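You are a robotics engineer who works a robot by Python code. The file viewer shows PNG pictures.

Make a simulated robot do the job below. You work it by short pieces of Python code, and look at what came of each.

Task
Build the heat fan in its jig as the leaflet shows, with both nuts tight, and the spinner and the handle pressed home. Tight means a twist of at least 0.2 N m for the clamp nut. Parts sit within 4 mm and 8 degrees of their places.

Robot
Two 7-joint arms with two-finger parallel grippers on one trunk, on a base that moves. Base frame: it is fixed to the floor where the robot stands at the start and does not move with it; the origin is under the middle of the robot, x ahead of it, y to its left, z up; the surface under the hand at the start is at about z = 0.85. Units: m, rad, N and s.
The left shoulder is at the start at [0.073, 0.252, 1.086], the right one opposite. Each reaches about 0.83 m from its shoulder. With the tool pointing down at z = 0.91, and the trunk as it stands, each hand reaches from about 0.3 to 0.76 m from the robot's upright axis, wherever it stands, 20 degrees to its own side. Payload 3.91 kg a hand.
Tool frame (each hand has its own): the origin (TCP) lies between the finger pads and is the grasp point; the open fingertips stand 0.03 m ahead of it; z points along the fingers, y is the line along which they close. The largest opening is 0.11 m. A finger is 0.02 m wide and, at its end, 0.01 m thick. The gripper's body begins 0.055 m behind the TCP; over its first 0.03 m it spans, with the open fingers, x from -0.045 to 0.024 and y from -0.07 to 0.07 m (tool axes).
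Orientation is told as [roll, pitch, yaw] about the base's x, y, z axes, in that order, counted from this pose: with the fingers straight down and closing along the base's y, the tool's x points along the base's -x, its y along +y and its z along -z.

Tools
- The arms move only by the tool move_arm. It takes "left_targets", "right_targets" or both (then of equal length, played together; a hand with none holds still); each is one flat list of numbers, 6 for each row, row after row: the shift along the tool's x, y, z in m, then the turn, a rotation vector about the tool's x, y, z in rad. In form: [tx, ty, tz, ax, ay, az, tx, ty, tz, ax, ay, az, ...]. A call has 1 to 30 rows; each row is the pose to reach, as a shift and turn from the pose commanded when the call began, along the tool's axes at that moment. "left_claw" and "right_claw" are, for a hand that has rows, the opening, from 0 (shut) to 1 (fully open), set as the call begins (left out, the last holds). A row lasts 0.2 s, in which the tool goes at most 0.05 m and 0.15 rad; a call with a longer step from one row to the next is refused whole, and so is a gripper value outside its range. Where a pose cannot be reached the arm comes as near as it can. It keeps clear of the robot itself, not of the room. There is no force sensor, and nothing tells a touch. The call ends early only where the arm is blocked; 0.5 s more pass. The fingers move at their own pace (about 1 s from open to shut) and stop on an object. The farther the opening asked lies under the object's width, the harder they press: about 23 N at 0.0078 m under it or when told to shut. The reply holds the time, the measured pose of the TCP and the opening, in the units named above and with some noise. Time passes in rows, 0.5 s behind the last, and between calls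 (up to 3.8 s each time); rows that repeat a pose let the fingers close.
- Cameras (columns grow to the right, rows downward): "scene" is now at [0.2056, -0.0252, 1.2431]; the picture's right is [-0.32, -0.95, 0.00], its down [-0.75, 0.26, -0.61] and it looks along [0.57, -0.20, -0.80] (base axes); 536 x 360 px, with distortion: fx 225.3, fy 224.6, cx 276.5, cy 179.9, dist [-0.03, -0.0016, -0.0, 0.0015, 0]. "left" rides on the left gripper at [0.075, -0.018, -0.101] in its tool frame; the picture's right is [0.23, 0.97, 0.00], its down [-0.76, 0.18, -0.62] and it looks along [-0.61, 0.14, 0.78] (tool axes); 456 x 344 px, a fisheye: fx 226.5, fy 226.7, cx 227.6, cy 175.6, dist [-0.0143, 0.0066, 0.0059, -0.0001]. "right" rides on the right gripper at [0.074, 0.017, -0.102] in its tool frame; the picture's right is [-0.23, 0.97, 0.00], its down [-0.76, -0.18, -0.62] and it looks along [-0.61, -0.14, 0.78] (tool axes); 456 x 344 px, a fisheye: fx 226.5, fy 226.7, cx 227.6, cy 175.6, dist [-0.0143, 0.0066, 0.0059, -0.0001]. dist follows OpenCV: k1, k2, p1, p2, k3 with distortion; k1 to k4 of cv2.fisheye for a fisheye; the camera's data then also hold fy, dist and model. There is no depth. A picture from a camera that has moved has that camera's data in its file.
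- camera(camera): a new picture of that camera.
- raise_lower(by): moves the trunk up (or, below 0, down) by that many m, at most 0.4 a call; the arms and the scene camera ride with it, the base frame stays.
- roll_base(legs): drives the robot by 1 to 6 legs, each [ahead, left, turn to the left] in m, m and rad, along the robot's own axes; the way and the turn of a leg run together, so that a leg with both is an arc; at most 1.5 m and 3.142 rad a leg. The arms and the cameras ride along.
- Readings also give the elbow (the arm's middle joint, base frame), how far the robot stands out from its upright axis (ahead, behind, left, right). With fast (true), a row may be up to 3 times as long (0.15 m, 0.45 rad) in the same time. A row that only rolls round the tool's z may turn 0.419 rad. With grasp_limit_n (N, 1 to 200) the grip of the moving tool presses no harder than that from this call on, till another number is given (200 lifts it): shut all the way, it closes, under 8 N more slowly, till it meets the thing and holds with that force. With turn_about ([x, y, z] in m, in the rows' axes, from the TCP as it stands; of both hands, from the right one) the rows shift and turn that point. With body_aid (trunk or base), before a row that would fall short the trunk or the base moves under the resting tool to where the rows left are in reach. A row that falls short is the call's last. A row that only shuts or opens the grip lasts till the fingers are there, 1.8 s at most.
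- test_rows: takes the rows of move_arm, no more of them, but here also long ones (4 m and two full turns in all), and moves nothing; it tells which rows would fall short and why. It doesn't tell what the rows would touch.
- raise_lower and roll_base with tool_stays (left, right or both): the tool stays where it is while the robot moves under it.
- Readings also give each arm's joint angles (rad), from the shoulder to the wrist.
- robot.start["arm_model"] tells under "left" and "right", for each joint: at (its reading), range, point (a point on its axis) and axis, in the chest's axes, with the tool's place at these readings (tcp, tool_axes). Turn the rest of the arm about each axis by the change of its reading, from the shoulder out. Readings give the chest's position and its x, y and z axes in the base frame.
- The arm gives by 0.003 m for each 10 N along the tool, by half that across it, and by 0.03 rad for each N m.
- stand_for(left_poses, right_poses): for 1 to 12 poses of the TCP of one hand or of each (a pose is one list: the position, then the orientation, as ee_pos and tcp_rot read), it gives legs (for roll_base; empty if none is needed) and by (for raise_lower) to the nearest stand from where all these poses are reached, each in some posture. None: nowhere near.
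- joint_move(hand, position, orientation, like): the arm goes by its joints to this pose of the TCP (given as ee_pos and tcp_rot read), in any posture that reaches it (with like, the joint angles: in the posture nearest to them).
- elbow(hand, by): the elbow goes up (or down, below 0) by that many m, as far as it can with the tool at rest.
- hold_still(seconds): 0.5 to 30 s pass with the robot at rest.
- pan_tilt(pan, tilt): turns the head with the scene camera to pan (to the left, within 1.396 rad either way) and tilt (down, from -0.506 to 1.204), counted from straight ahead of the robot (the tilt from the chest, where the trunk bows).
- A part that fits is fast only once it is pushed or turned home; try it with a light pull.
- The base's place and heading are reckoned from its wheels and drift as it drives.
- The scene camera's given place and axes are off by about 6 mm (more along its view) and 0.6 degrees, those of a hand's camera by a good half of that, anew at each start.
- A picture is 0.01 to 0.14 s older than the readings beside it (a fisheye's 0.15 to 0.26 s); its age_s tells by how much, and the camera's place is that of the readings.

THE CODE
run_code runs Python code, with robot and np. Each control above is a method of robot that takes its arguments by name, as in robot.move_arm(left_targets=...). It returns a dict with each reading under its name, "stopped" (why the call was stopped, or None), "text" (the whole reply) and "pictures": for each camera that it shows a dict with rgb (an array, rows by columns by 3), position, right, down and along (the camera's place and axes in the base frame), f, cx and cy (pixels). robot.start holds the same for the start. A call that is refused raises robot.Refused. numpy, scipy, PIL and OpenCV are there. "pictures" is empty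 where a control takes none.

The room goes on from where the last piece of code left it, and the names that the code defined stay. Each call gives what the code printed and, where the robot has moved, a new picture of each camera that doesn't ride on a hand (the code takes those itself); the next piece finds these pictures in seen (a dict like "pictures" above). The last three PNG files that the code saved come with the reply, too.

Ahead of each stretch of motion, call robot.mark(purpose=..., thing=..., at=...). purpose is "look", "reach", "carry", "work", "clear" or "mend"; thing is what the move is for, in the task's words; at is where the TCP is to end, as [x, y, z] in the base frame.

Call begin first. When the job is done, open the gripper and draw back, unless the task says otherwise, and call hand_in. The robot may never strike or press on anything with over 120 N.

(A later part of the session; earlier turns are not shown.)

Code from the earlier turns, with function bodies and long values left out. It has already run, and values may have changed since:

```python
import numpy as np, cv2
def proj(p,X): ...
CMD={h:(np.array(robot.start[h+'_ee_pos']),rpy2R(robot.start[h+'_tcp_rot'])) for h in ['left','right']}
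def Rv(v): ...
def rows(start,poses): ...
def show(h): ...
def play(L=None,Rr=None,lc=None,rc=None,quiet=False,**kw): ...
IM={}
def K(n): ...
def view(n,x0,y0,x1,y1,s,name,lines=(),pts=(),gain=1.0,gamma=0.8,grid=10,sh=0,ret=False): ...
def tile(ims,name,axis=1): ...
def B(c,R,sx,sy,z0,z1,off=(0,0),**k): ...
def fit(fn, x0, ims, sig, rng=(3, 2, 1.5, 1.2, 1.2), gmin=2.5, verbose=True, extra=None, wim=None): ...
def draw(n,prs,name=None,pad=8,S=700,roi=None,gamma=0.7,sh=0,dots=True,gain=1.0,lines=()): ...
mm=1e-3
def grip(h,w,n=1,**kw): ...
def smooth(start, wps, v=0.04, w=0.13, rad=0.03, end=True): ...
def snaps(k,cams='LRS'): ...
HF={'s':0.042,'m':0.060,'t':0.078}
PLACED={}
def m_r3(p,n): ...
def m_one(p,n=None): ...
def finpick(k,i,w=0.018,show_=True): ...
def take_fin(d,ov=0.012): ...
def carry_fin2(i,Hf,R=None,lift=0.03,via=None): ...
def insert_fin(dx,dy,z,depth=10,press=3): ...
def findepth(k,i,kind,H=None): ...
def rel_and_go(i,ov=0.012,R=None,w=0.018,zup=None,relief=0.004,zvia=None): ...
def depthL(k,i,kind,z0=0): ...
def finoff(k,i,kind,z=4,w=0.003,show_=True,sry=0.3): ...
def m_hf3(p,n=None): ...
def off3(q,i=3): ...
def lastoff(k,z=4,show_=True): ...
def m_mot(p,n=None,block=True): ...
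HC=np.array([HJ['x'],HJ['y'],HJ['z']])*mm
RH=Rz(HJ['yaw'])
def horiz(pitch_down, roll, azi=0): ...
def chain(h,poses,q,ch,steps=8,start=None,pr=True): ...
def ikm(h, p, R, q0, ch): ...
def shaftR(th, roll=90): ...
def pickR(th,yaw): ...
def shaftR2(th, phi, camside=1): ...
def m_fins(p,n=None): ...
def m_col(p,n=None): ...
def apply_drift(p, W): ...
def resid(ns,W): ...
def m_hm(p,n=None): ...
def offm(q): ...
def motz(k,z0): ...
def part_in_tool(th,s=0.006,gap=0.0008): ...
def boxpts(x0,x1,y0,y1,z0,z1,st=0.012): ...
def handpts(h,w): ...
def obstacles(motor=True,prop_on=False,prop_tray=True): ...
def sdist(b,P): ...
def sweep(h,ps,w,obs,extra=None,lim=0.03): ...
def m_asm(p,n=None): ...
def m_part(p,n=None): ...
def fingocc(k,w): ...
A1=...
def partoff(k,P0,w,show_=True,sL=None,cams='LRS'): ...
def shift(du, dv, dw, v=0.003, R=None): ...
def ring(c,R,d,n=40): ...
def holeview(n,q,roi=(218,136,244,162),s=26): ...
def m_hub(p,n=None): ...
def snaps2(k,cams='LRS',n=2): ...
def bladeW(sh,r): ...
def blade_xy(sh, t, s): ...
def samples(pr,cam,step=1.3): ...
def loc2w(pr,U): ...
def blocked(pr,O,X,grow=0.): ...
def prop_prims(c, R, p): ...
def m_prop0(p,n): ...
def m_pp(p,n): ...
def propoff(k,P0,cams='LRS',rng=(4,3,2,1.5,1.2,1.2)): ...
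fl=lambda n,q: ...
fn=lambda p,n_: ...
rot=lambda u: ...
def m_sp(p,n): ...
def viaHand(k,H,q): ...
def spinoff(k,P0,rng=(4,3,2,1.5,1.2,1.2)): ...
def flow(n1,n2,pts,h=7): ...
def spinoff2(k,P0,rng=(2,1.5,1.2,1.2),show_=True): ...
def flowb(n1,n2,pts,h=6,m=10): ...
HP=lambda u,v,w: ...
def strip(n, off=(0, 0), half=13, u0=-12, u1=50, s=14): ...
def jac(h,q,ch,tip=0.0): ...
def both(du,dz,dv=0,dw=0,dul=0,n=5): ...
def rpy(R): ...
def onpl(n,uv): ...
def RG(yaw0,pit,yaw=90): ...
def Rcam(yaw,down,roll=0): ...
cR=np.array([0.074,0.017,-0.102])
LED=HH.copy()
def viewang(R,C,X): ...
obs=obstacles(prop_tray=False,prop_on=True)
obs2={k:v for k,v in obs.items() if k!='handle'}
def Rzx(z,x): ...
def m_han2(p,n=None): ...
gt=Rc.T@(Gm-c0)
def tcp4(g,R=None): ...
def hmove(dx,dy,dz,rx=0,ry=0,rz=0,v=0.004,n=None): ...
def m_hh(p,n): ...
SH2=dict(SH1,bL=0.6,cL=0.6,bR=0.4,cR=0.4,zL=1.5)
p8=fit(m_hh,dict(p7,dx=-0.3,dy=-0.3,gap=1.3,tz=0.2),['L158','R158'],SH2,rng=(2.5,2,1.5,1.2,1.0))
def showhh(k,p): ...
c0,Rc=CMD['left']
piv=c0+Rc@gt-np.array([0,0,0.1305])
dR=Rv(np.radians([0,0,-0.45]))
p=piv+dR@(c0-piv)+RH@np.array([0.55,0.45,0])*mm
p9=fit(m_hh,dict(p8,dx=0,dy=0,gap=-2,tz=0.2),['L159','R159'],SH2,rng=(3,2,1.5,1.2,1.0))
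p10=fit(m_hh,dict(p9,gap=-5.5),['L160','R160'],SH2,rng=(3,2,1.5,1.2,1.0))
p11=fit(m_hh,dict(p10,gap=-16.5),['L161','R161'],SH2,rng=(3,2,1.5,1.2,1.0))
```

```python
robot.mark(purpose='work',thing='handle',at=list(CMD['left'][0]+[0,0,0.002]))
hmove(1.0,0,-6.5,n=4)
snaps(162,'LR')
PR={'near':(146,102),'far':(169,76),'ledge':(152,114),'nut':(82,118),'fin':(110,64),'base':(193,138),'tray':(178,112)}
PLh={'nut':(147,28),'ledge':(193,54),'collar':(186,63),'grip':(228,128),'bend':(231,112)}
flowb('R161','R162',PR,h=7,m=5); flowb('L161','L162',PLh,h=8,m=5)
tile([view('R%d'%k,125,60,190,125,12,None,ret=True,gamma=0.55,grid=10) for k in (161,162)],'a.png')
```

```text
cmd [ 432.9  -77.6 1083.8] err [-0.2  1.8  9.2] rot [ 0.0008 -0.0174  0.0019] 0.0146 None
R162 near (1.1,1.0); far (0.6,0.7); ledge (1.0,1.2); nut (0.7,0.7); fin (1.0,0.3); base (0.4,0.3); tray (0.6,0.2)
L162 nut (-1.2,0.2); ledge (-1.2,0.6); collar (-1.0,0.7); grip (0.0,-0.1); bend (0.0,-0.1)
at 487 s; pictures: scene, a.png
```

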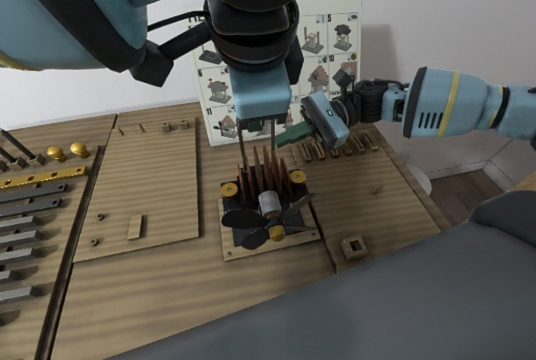

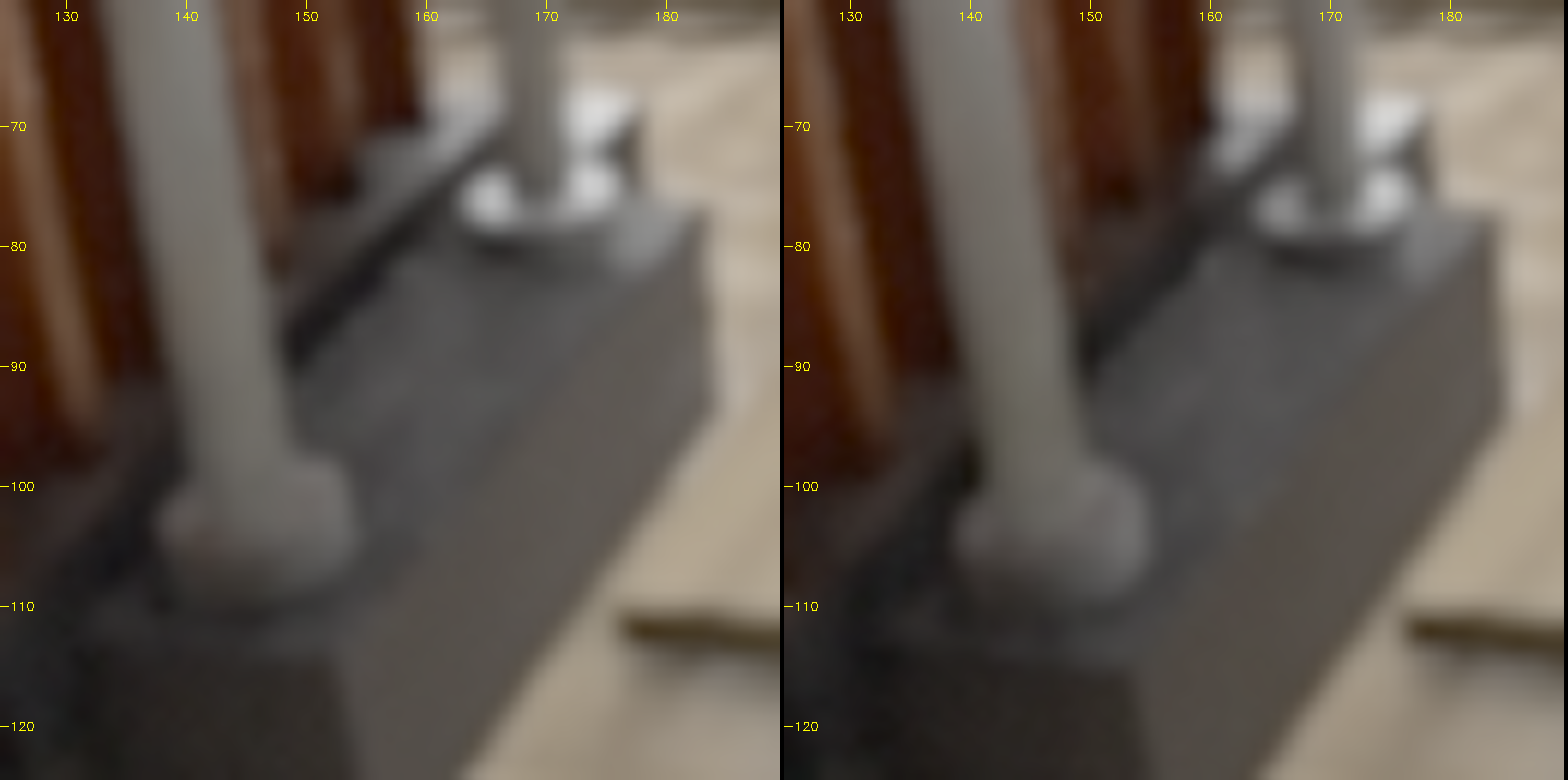

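```python
c0,Rc=CMD['left']; dR=RH@np.radians([0,0.7,0])
play(L=[(c0+RH@np.array([0.6,0,-4.2])*mm*a,Rv(dR*a)@Rc) for a in (0.35,0.7,1)],quiet=True); hmove.__name__; show('left')
snaps(163,'LR')
flowb('R162','R163',PR,h=7,m=5); flowb('L162','L163',PLh,h=8,m=5)
tile([view('R%d'%k,125,60,190,125,12,None,ret=True,gamma=0.55,grid=10) for k in (162,163)],'a.png')
```

```text
left t 487.9 pos [ 0.4352 -0.0758  1.0908] err mm [ 1.7  1.9 11.2] rot err [-0.0094 -0.0187  0.0029] open 0.0151 q [2.473, 0.054, -1.471, 1.735, 1.578, -1.62, 0.014] 
R163 near (0.5,0.0); far (0.1,0.1); ledge (0.4,-0.3); nut (0.0,0.1); fin (-0.1,-0.5); base (0.1,0.0); tray (0.2,0.0)
L163 nut (0.0,-0.6); ledge (0.5,-1.2); collar (0.5,-0.7); grip (1.0,0.6); bend (0.0,-0.1)
at 488 s; pictures: scene, a.png
```

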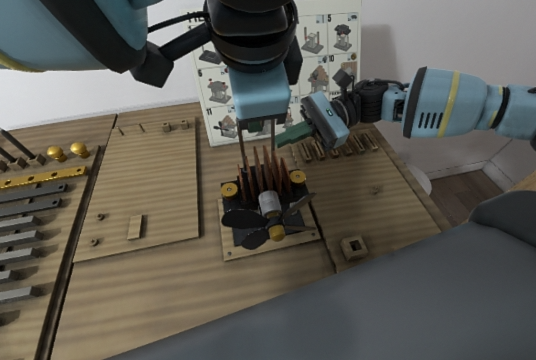

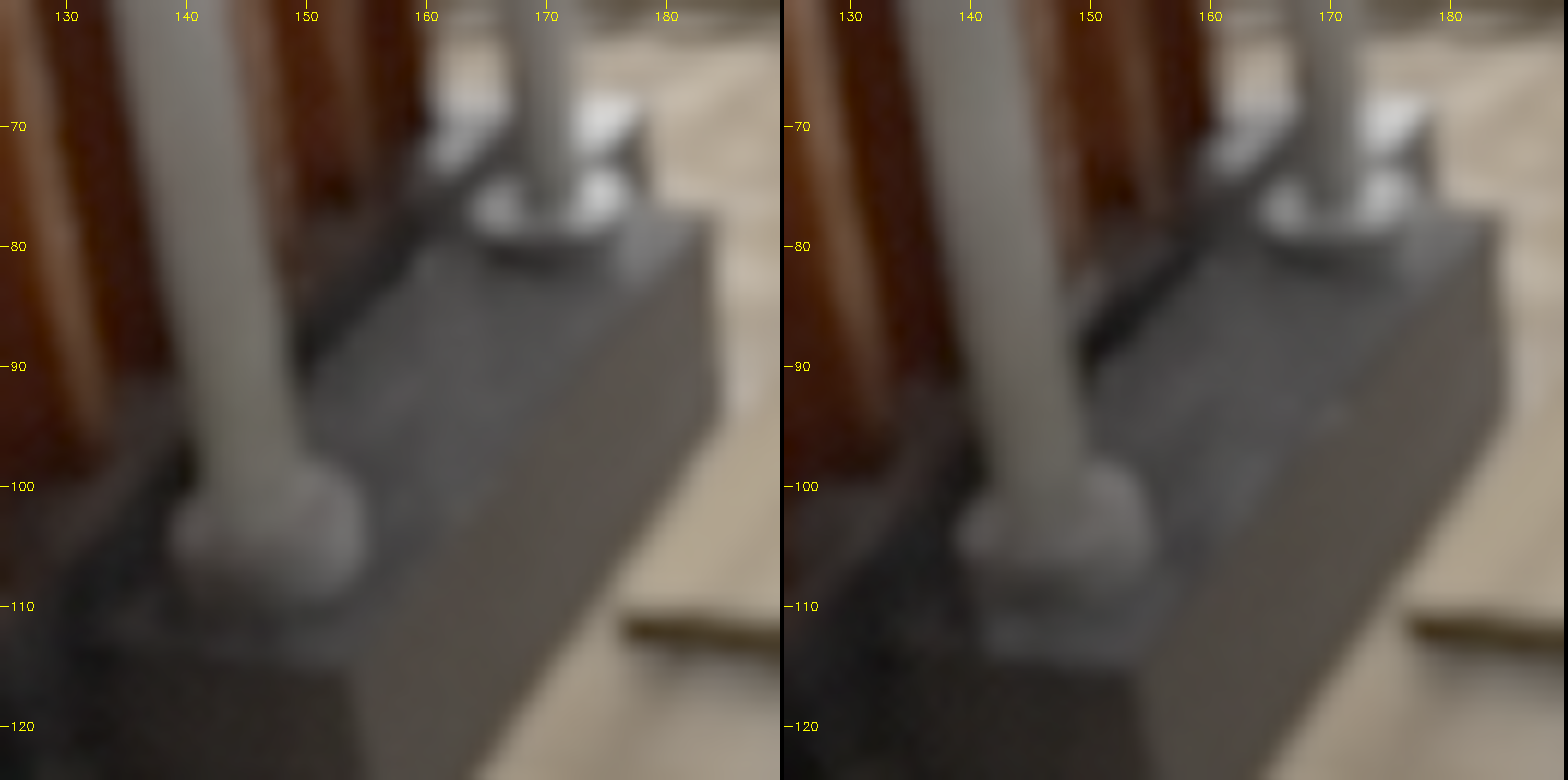

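```python
c0,Rc=CMD['left']; p=np.array([0.4332,-0.0775,1.0945])
play(L=[(c0+(p-c0)*a,Rv(-dR*min(1,a*1.15))@Rc) for a in (0.25,0.5,0.72,0.88,1)],quiet=True); show('left')
snaps(164,'LR')
flowb('R161','R164',PR,h=7,m=5); flowb('L161','L164',PLh,h=8,m=5); flowb('L163','L164',PLh,h=8,m=5)
tile([view('R%d'%k,125,60,190,125,12,None,ret=True,gamma=0.55,grid=10) for k in (161,164)],'a.png')
```

```text
left t 489.1 pos [ 0.4353 -0.0758  1.0908] err mm [ 2.1  1.7 -3.7] rot err [-0.001   0.0027  0.0008] open 0.0146 q [2.473, 0.054, -1.468, 1.731, 1.587, -1.625, 0.01] 
R164 near (0.0,0.3); far (0.2,0.4); ledge (0.3,0.4); nut (0.3,0.4); fin (0.1,0.0); base (-0.1,0.1); tray (0.1,0.1)
L164 nut (-0.4,0.0); ledge (0.4,0.3); collar (0.4,0.7); grip (1.3,1.5); bend (0.2,0.8)
L164 nut (0.9,0.4); ledge (1.1,0.9); collar (0.9,0.8); grip (0.6,0.9); bend (0.1,0.7)
at 489 s; pictures: scene, a.png
```

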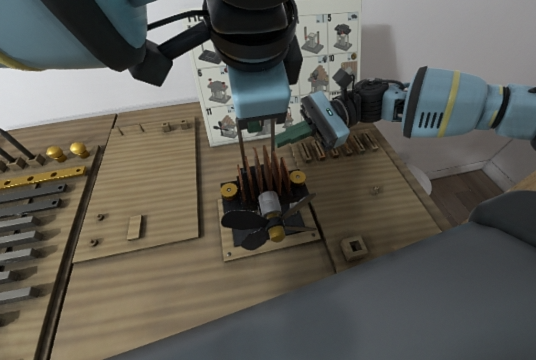

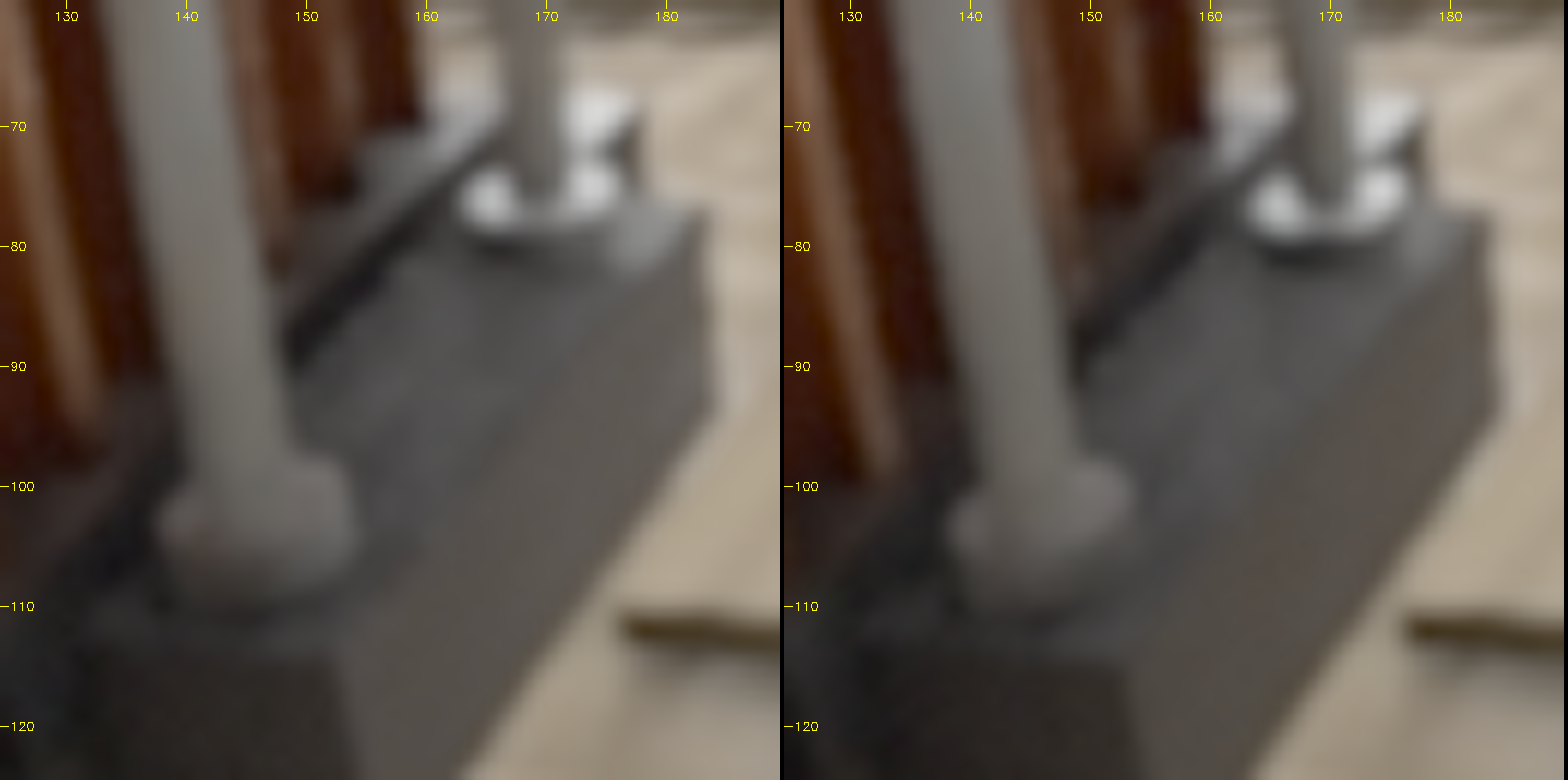

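```python
robot.mark(purpose='clear',thing='handle',at=list(CMD['left'][0]))
grip('left',0.040,n=2)
snaps(165,'LRS')
flowb('R164','R165',PR,h=7,m=5); flowb('L164','L165',dict(PLh,nut2=(141,143)),h=8,m=6)
flowb('S163','S165',{'hand':(262,112),'nut':(229,190)},h=8,m=4)
p15=fit(m_hh,dict(p11),['L165','R165'],dict(SH2,zL=3),rng=(3,2,1.5,1.2,1.0))
tile([view('L%d'%k,150,30,280,190,6,None,ret=True,gamma=0.7,grid=10) for k in (164,165)],'a.png')
```

```text
left t 490.1 pos [ 0.4345 -0.0751  1.0936] err mm [ 1.3  2.4 -0.9] rot err [-0.001   0.0027  0.0008] open 0.0396 q [2.475, 0.052, -1.466, 1.728, 1.588, -1.628, 0.007] 
R165 near (0.0,0.3); far (-0.2,-0.1); ledge (0.0,0.4); nut (-0.3,-0.1); fin (0.2,0.1); base (-0.1,0.0); tray (-0.2,-0.1)
L165 nut (-0.4,-0.1); ledge (-0.8,-0.6); collar (-0.8,-0.6); grip (-3.6,-1.9); bend (-2.1,-1.6); nut2 (-0.5,-1.4)
Traceback (most recent call last):
  File "code320", line 5, in <module>
    flowb('S163','S165',{'hand':(262,112),'nut':(229,190)},h=8,m=4)
    ~~~~~^^^^^^^^^^^^^^^^^^^^^^^^^^^^^^^^^^^^^^^^^^^^^^^^^^^^^^^^^^
  File "code263", line 3, in flowb
    a=IM[n1]['rgb'].mean(2).astype(np.float32); b=IM[n2]['rgb'].mean(2).astype(np.float32); o=[]
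      ~~^^^^
KeyError: 'S163'
at 490 s; pictures: scene
```

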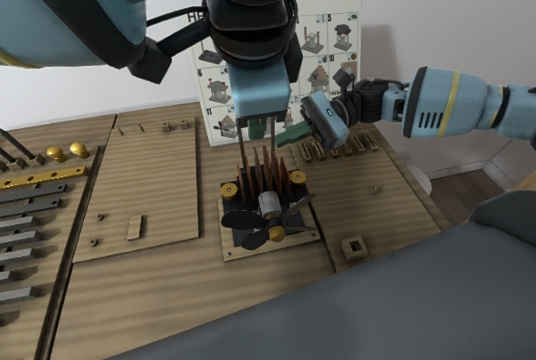

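```python
p15=fit(m_hh,dict(p11),['L165','R165'],dict(SH2,zL=3),rng=(3,2,1.5,1.2,1.0))
tile([draw('L165',m_hh(p15,'L165'),None,S=900,roi=(110,10,280,190),gamma=0.8),draw('R165',m_hh(p15,'R165'),None,S=900,roi=(50,0,210,170),gamma=0.7)],'a.png')
c0,Rc=CMD['left']; c1,R1_=CMD['right']
endL=np.array([0.43,0.14,1.17]); endR=c1+np.array([-0.06,-0.13,0.08])
wL=[(c0-Rc[:,2]*0.05,Rc,0.02),(endL,RG(-5.4,12,-70))]; wR=[(c1+[0,-0.05,0.02],R1_),(endR,Rcam(85,15,165))]
psL=smooth(CMD['left'],wL,0.04,0.12,0.02); psR=smooth(CMD['right'],wR,0.03,0.1,0.02); n=max(len(psL),len(psR)); psL+=[psL[-1]]*(n-len(psL)); psR+=[psR[-1]]*(n-len(psR))
Gh=LED+[0,0,0.1145]; ob=dict(obs2,grip=B(Gh,RH,0.014,0.054,-0.007,0.007))
sweep('left',psL,0.04,ob,lim=0.04); sweep('right',psR,0.03,obs,lim=0.05)
print(robot.test_rows(left_targets=rows(CMD['left'],psL),right_targets=rows(CMD['right'],psR))['text'])
print([np.round((p-c0)*1e3).tolist() for p,_ in psL]); print(viewang(psR[-1][1],endR+psR[-1][1]@cR,HC+[-0.03,0,0.04]))
```

```text
dx=0.29(0.13) dy=0.12(0.15) gap=-17.12(0.14) tx=0.19(0.16) ty=0.36(0.17) tz=0.30(0.12) aL=0.75(0.07) aR=0.47(0.10) xL=-1.47(0.08) xR=-1.16(0.14) yL=1.06(0.09) yR=-0.33(0.19) zL=1.12(0.22) zR=-0.75(0.15) bL=-0.22(0.16) cL=-0.51(0.16) bR=0.12(0.13) cR=-0.31(0.14) | n 1558 med 0.35
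11 rows; fingers-grip 11 mm (row 0), fingers-fins 22 mm (row 0)
11 rows; fingers-ledge 41 mm (row 0), body-rack 41 mm (row 0), fingers-handle 46 mm (row 0)
left hand would fall short: row 7, 8, 9, 10, 11 (row 7: the arm would meet the robot's body; short by 0.035 m and 0.07 rad; another posture of the arm reaches the last pose; with body_aid the robot looks for a place from which the rows are in reach)
[[-4.0, 0.0, 10.0], [-11.0, 1.0, 28.0], [-17.0, 7.0, 42.0], [-17.0, 28.0, 50.0], [-14.0, 66.0, 55.0], [-11.0, 105.0, 60.0], [-9.0, 143.0, 65.0], [-6.0, 175.0, 70.0], [-5.0, 198.0, 73.0], [-4.0, 212.0, 75.0], [-3.0, 218.0, 75.0]]
(array([-18., -25.]), 0.335)
at 490 s; pictures: scene, a.png
```

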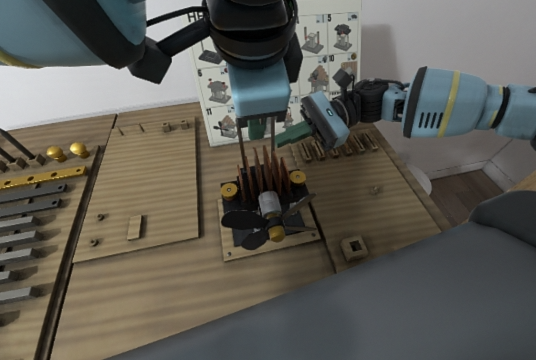

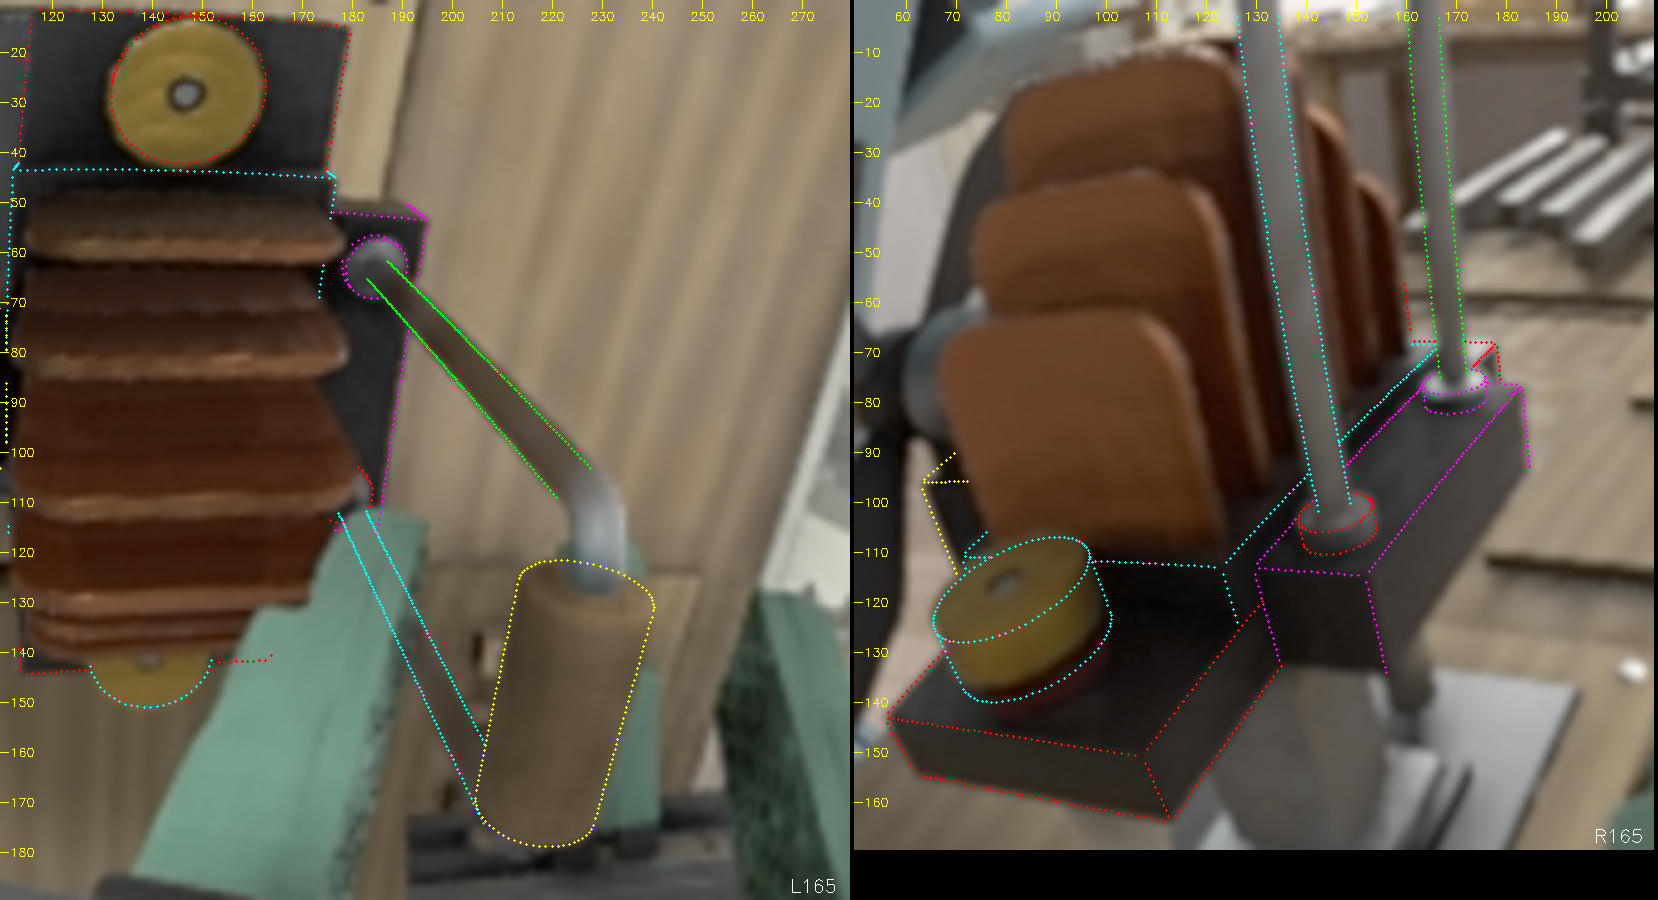

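```python
endL=np.array([0.47,0.12,1.125])
wL=[(c0-Rc[:,2]*0.045,Rc,0.02),(endL,RG(-5.4,20,-85))]
psL=smooth(CMD['left'],wL,0.04,0.12,0.015); psR=smooth(CMD['right'],wR,0.03,0.1,0.02); n=max(len(psL),len(psR)); psL+=[psL[-1]]*(n-len(psL)); psR+=[psR[-1]]*(n-len(psR))
sweep('left',psL,0.04,ob,lim=0.04); sweep('right',psR,0.06,obs,lim=0.04)
print([np.round((p-c0)*1e3).tolist() for p,_ in psL])
t_=robot.test_rows(left_targets=rows(CMD['left'],psL),right_targets=rows(CMD['right'],psR))['text']; print(t_)
if 'every row' in t_:
    robot.mark(purpose='clear',thing='heat fan',at=list(endL))
    play(L=psL,Rr=psR,rc=0.06/0.11); snaps(166,'LRS')
    tile([view('L166',0,0,456,344,2,None,ret=True,grid=0),view('R166',0,0,456,344,2,None,ret=True,grid=0)],'a.png')
    tile([view('R166',60,0,260,200,4,None,ret=True,grid=0,gamma=0.6),view('S166',190,80,350,280,4,None,ret=True,grid=0,gamma=0.7)],'b.png')
```

```text
11 rows; fingers-grip 11 mm (row 0), fingers-fins 21 mm (row 0)
11 rows; fingers-ledge 32 mm (row 0), fingers-handle 39 mm (row 0), fingers-head 40 mm (row 0)
[[-4.0, 0.0, 9.0], [-11.0, 1.0, 26.0], [-15.0, 6.0, 38.0], [-10.0, 28.0, 40.0], [-0.0, 63.0, 38.0], [10.0, 99.0, 36.0], [19.0, 133.0, 34.0], [27.0, 161.0, 33.0], [32.0, 181.0, 31.0], [36.0, 193.0, 31.0], [37.0, 198.0, 30.0]]
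every row is in reach
left t 492.6 pos [0.4715 0.1211 1.1254] err mm [1.5 1.1 0.4] rot err [-0.0032 -0.0021 -0.0049] open 0.0396 q [2.442, 0.606, -1.384, 1.957, 1.665, -1.71, -0.218] 
right t 492.6 pos [ 0.4449 -0.2882  1.0405] err mm [-2.3 -0.4 -2.1] rot err [-0.0017  0.0013 -0.0001] open 0.0604 q [2.187, 1.45, -1.744, 1.906, -0.276, 1.028, -1.751]
at 493 s; pictures: scene, a.png, b.png
```

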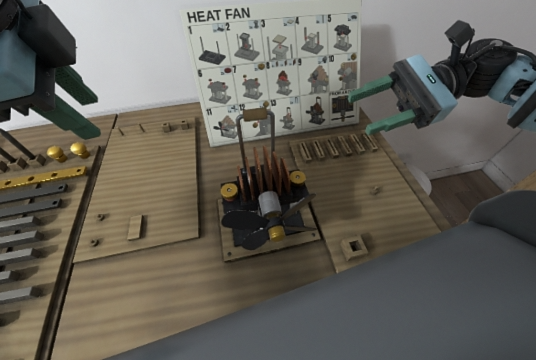

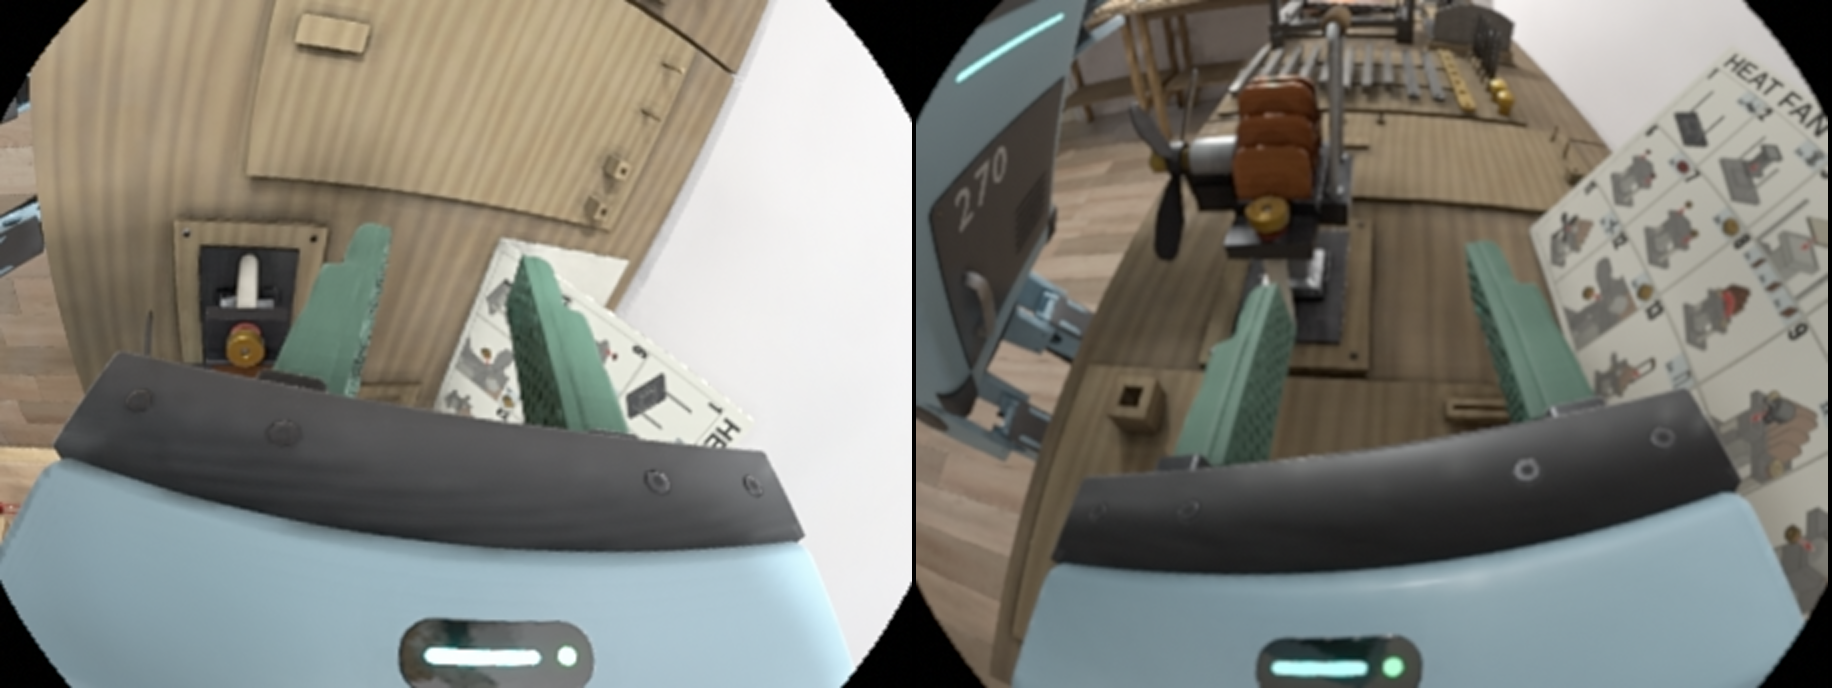

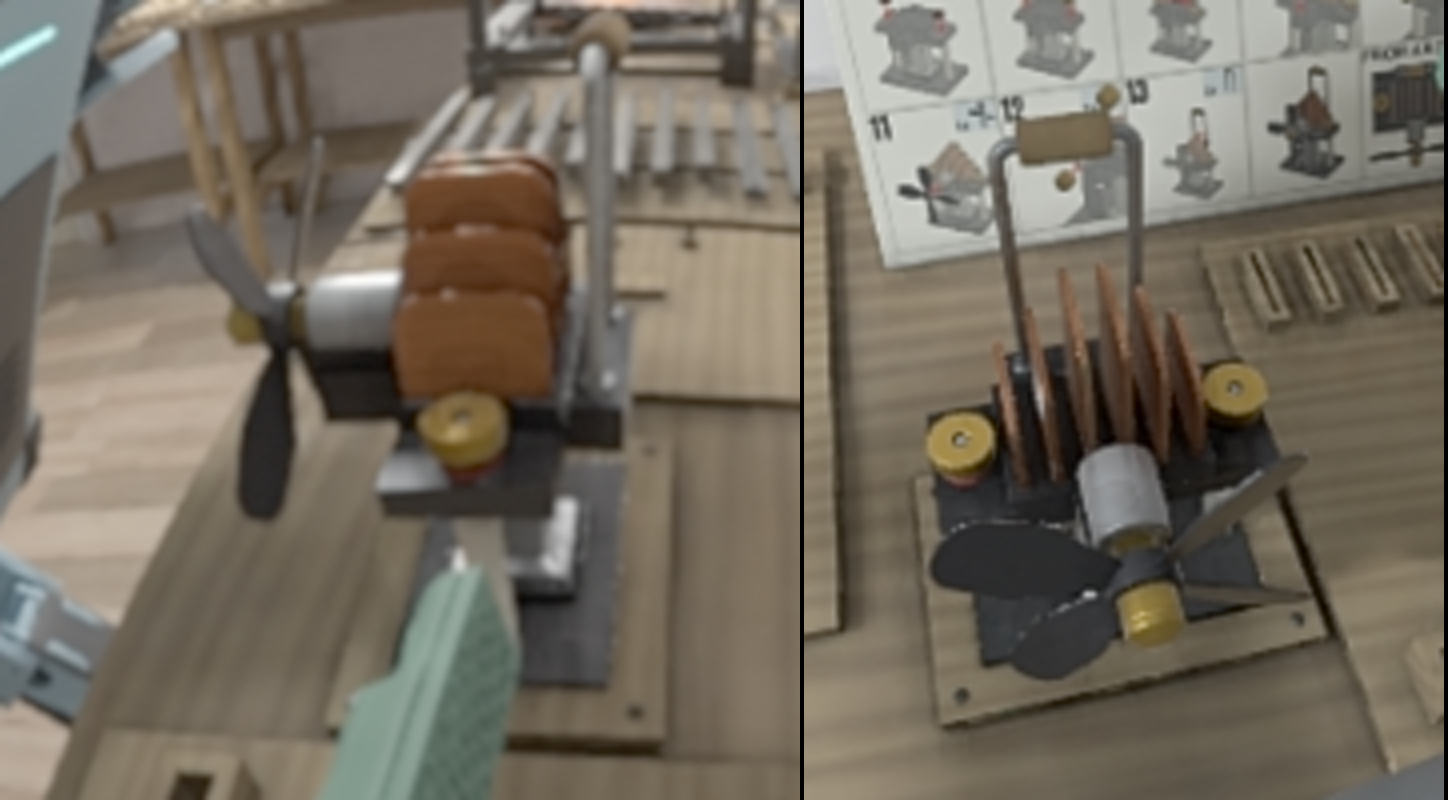

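```python
def nutview(n,s,S=260):
    p=K(n); c=HC+RH@np.array([0,s*0.056,0.0302]); g=np.linspace(-0.019,0.019,S); U,V=np.meshgrid(g,g)
    X=c+(-V[...,None])*RH[:,0]+(-U[...,None])*RH[:,1]; uv=proj(p,X.reshape(-1,3)).reshape(S,S,2).astype(np.float32)
    a=cv2.remap(p['rgb'],uv[...,0],uv[...,1],cv2.INTER_CUBIC).astype(np.float32); m=a[S//3:2*S//3,S//4:S//3].mean()
    a=np.clip((a-m)*2.2+150,0,255).astype(np.uint8).copy(); cv2.putText(a,n,(3,15),0,0.5,(255,0,0),1); return a
good={1:[],-1:[]}
for k in IM:
    if k[0] in 'LR' and k[1:].isdigit() and int(k[1:])>=50:
        p=K(k)
        for s in (1,-1):
            c=HC+RH@np.array([0,s*0.056,0.0302]); d=c-p['position']; uv=proj(p,c)[0]; L_=np.linalg.norm(d)
            if d@p['along']>0 and L_<0.24 and -d[2]/L_>0.7 and 15<uv[0]<440 and 15<uv[1]<190: good[s].append(k)
print(good)
rowsN=[]
for s in (1,-1):
    g_=good[s]; ks=[g_[i] for i in np.unique(np.linspace(0,len(g_)-1,7).astype(int))]; rowsN.append(tile([nutview(k,s) for k in ks],None))
tile(rowsN,'a.png',axis=0)
tile([view('S0',0,0,460,360,2,None,ret=True,grid=0),view('S166',0,0,460,360,2,None,ret=True,grid=0)],'b.png')
qa_=fit(lambda p,n:m_asm(p,n)[0],dict(A1),['R166','S166'],{'x':3,'y':3,'z':3,'yaw':2,'mox':1,'moz':2,'mry':2,**{'d%d'%i:2 for i in range(6)}})
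```

```text
{1: ['L53', 'L54', 'L55', 'L56', 'L57', 'R60', 'R61', 'R62', 'R63', 'R66', 'R67', 'R69', 'R70', 'R72', 'R73', 'R74', 'R75', 'R76', 'R77', 'R78', 'R79', 'R80', 'R82', 'R83', 'R84', 'R85', 'R86', 'R89', 'R90', 'R91', 'R95', 'R96', 'R97', 'L141', 'L142', 'L143', 'L144', 'L145', 'L146', 'L147', 'L148', 'L149', 'L150', 'L151', 'L156', 'L157', 'L158', 'L159', 'L160', 'L161', 'L162', 'L163', 'L164', 'L165'], -1: ['L55', 'R60', 'R61', 'R62', 'R63', 'R66', 'R67', 'R69', 'R70', 'R72', 'R73', 'R74', 'R75', 'R76', 'R77', 'R78', 'R79', 'R80', 'R82', 'R83', 'R84', 'R85', 'R86', 'R89', 'R90', 'R91', 'R95', 'L141', 'L142', 'L143', 'L144', 'L145', 'L146', 'L147', 'L148', 'L149', 'L150', 'L151', 'L161', 'L162', 'L163', 'L164', 'L165']}
x=399.25(0.07) y=-75.68(0.05) z=946.17(0.12) yaw=-5.77(0.07) d0=0.85(0.27) d1=1.06(0.33) d2=4.42(0.22) d3=-0.39(0.24) d4=0.05(1.69) d5=0.74(1.42) mox=48.66(0.20) moz=40.02(0.23) mry=0.30(0.59) | n 1548 med 0.31
at 493 s; pictures: a.png, b.png
```

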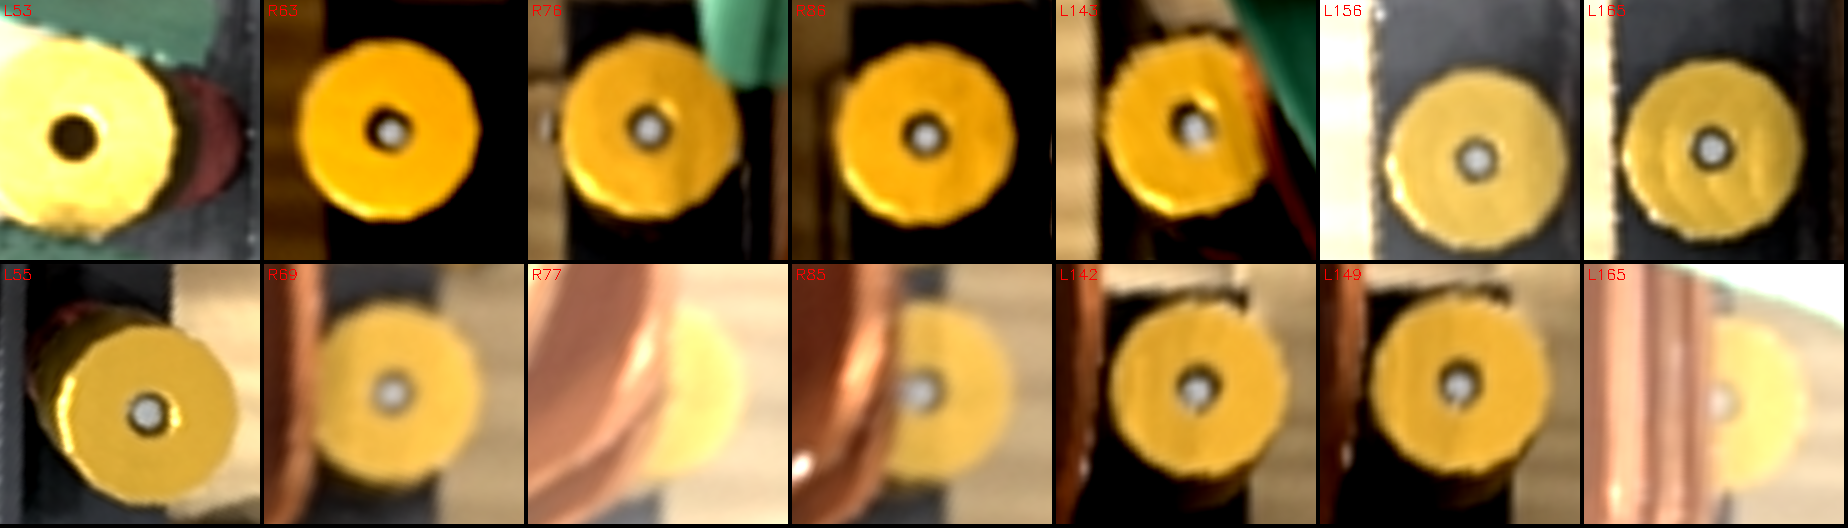

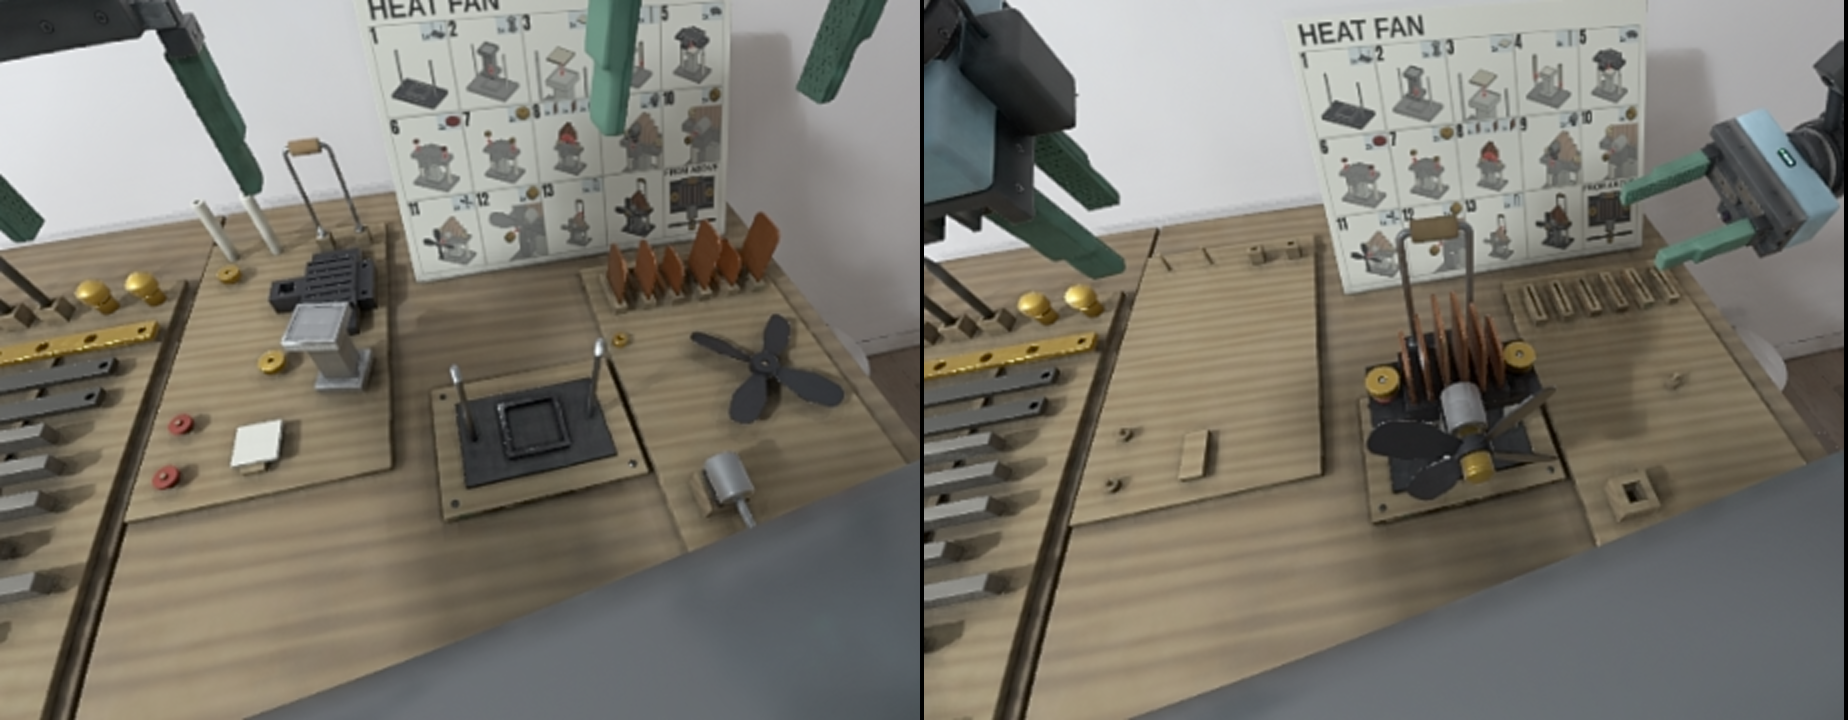

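```python
def m_f2(p,n):
    q=dict(p)
    for k in 'xyz': q[k]=p[k]+p.get(k+n,0)
    return m_asm(q,n)[0]
for ims_ in (['R152'],['R166'],['R165'],['R153']):
    P=dict(A1,**{'d%d'%i:0.8 for i in range(6)}); print(ims_,end=' ')
    qq=fit(m_f2,P,ims_,{'x':3,'y':3,'z':3,'yaw':2,**{'d%d'%i:2 for i in range(6)}},rng=(2,1.5,1.2,1.0))
    if ims_==['R166']: q66=qq
    if ims_==['R165']: q65=qq
print(PLACED,HF)
tile([draw('R166',m_f2(q66,'R166'),None,S=800,roi=(140,25,225,135),gamma=0.7),draw('R165',m_f2(q65,'R165'),None,S=800,roi=(55,0,185,130),gamma=0.7)],'a.png')
tile([view('R%d'%k,60,0,180,70,8,None,ret=True,gamma=0.6,grid=10) for k in (154,165)],'b.png')
```

```text
['R152'] x=399.90(0.13) y=-74.77(0.29) z=947.20(0.18) yaw=-5.85(0.14) d0=1.12(0.20) d1=1.38(0.23) d2=1.41(0.27) d3=-0.81(0.27) d4=-1.66(1.16) d5=1.68(1.30) | n 642 med 0.29
['R166'] x=399.44(0.09) y=-76.81(0.44) z=947.01(0.33) yaw=-6.32(0.13) d0=0.60(0.29) d1=0.72(0.36) d2=1.35(0.28) d3=2.08(0.32) d4=0.39(1.84) d5=0.26(1.49) | n 608 med 0.37
['R165'] x=400.05(0.12) y=-76.24(0.16) z=947.23(0.14) yaw=-5.86(0.07) d0=-0.12(0.17) d1=0.51(0.17) d2=1.03(0.18) d3=-0.02(0.18) d4=-0.39(0.41) d5=-0.20(0.38) | n 841 med 0.34
['R153'] x=399.71(0.16) y=-74.27(0.36) z=944.51(0.23) yaw=-6.66(0.14) d0=1.55(0.22) d1=1.94(0.25) d2=-0.80(0.59) d3=0.80(2.00) d4=1.79(1.41) d5=2.16(1.29) | n 595 med 0.42
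{0: 's', 1: 'm', 2: 't', 5: 's', 4: 'm', 3: 't'} {'s': 0.048, 'm': 0.064, 't': 0.08}
at 493 s; pictures: a.png, b.png
```

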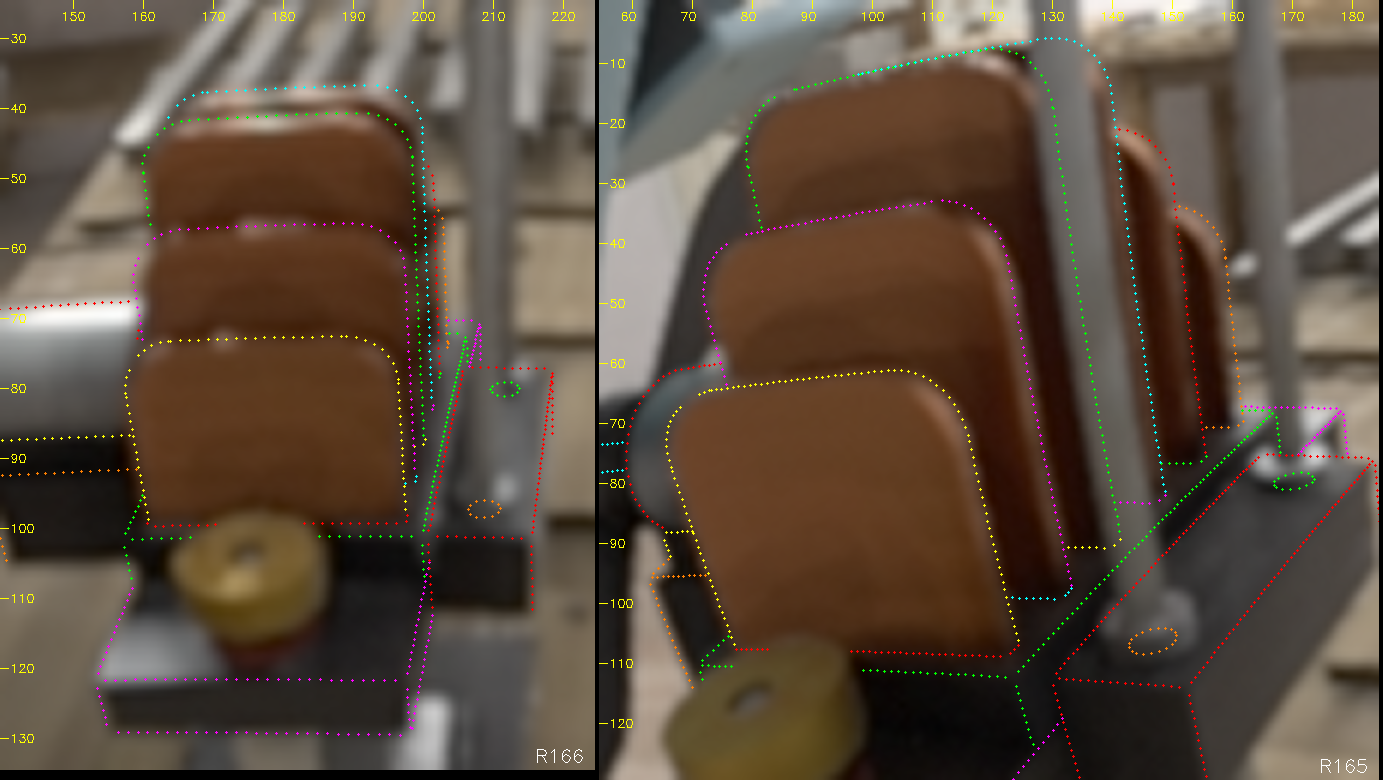

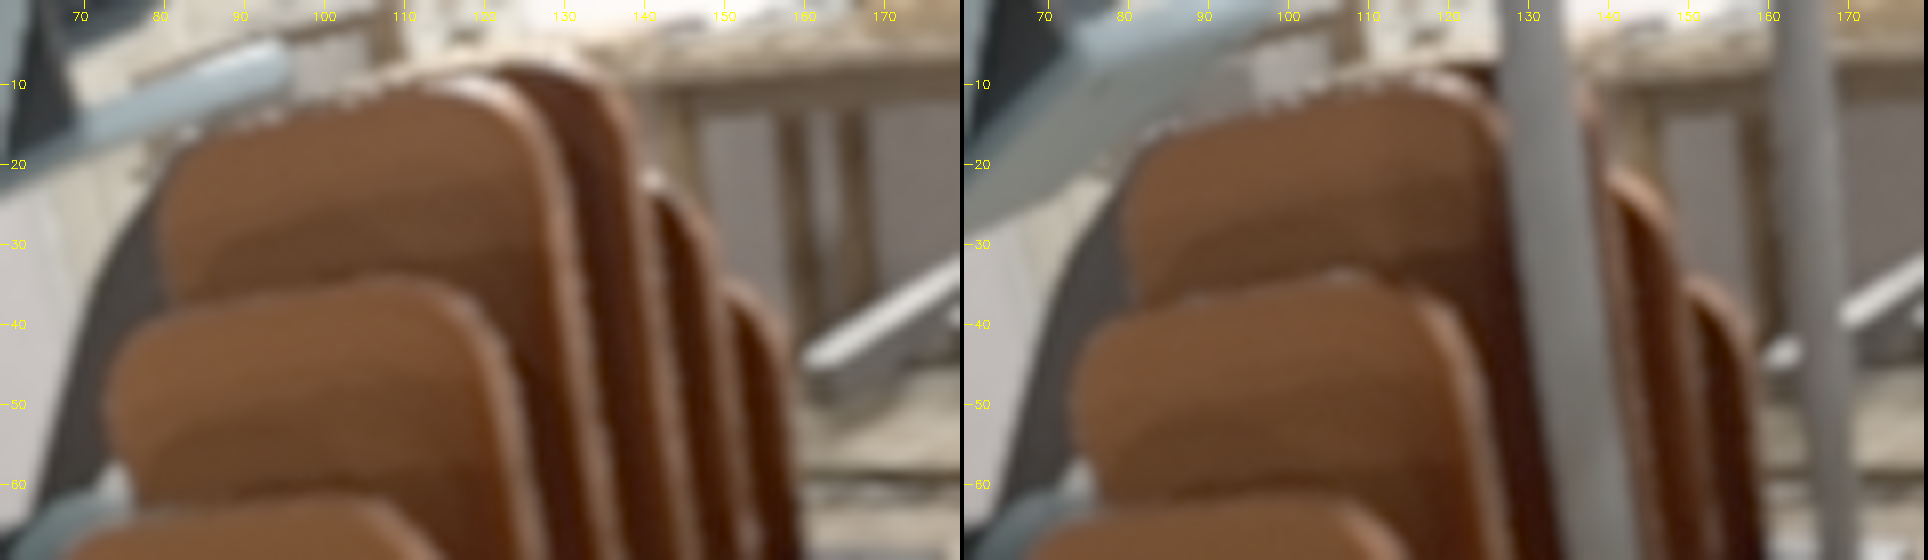

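Request:
hand_in()

```text
Handed in.
```

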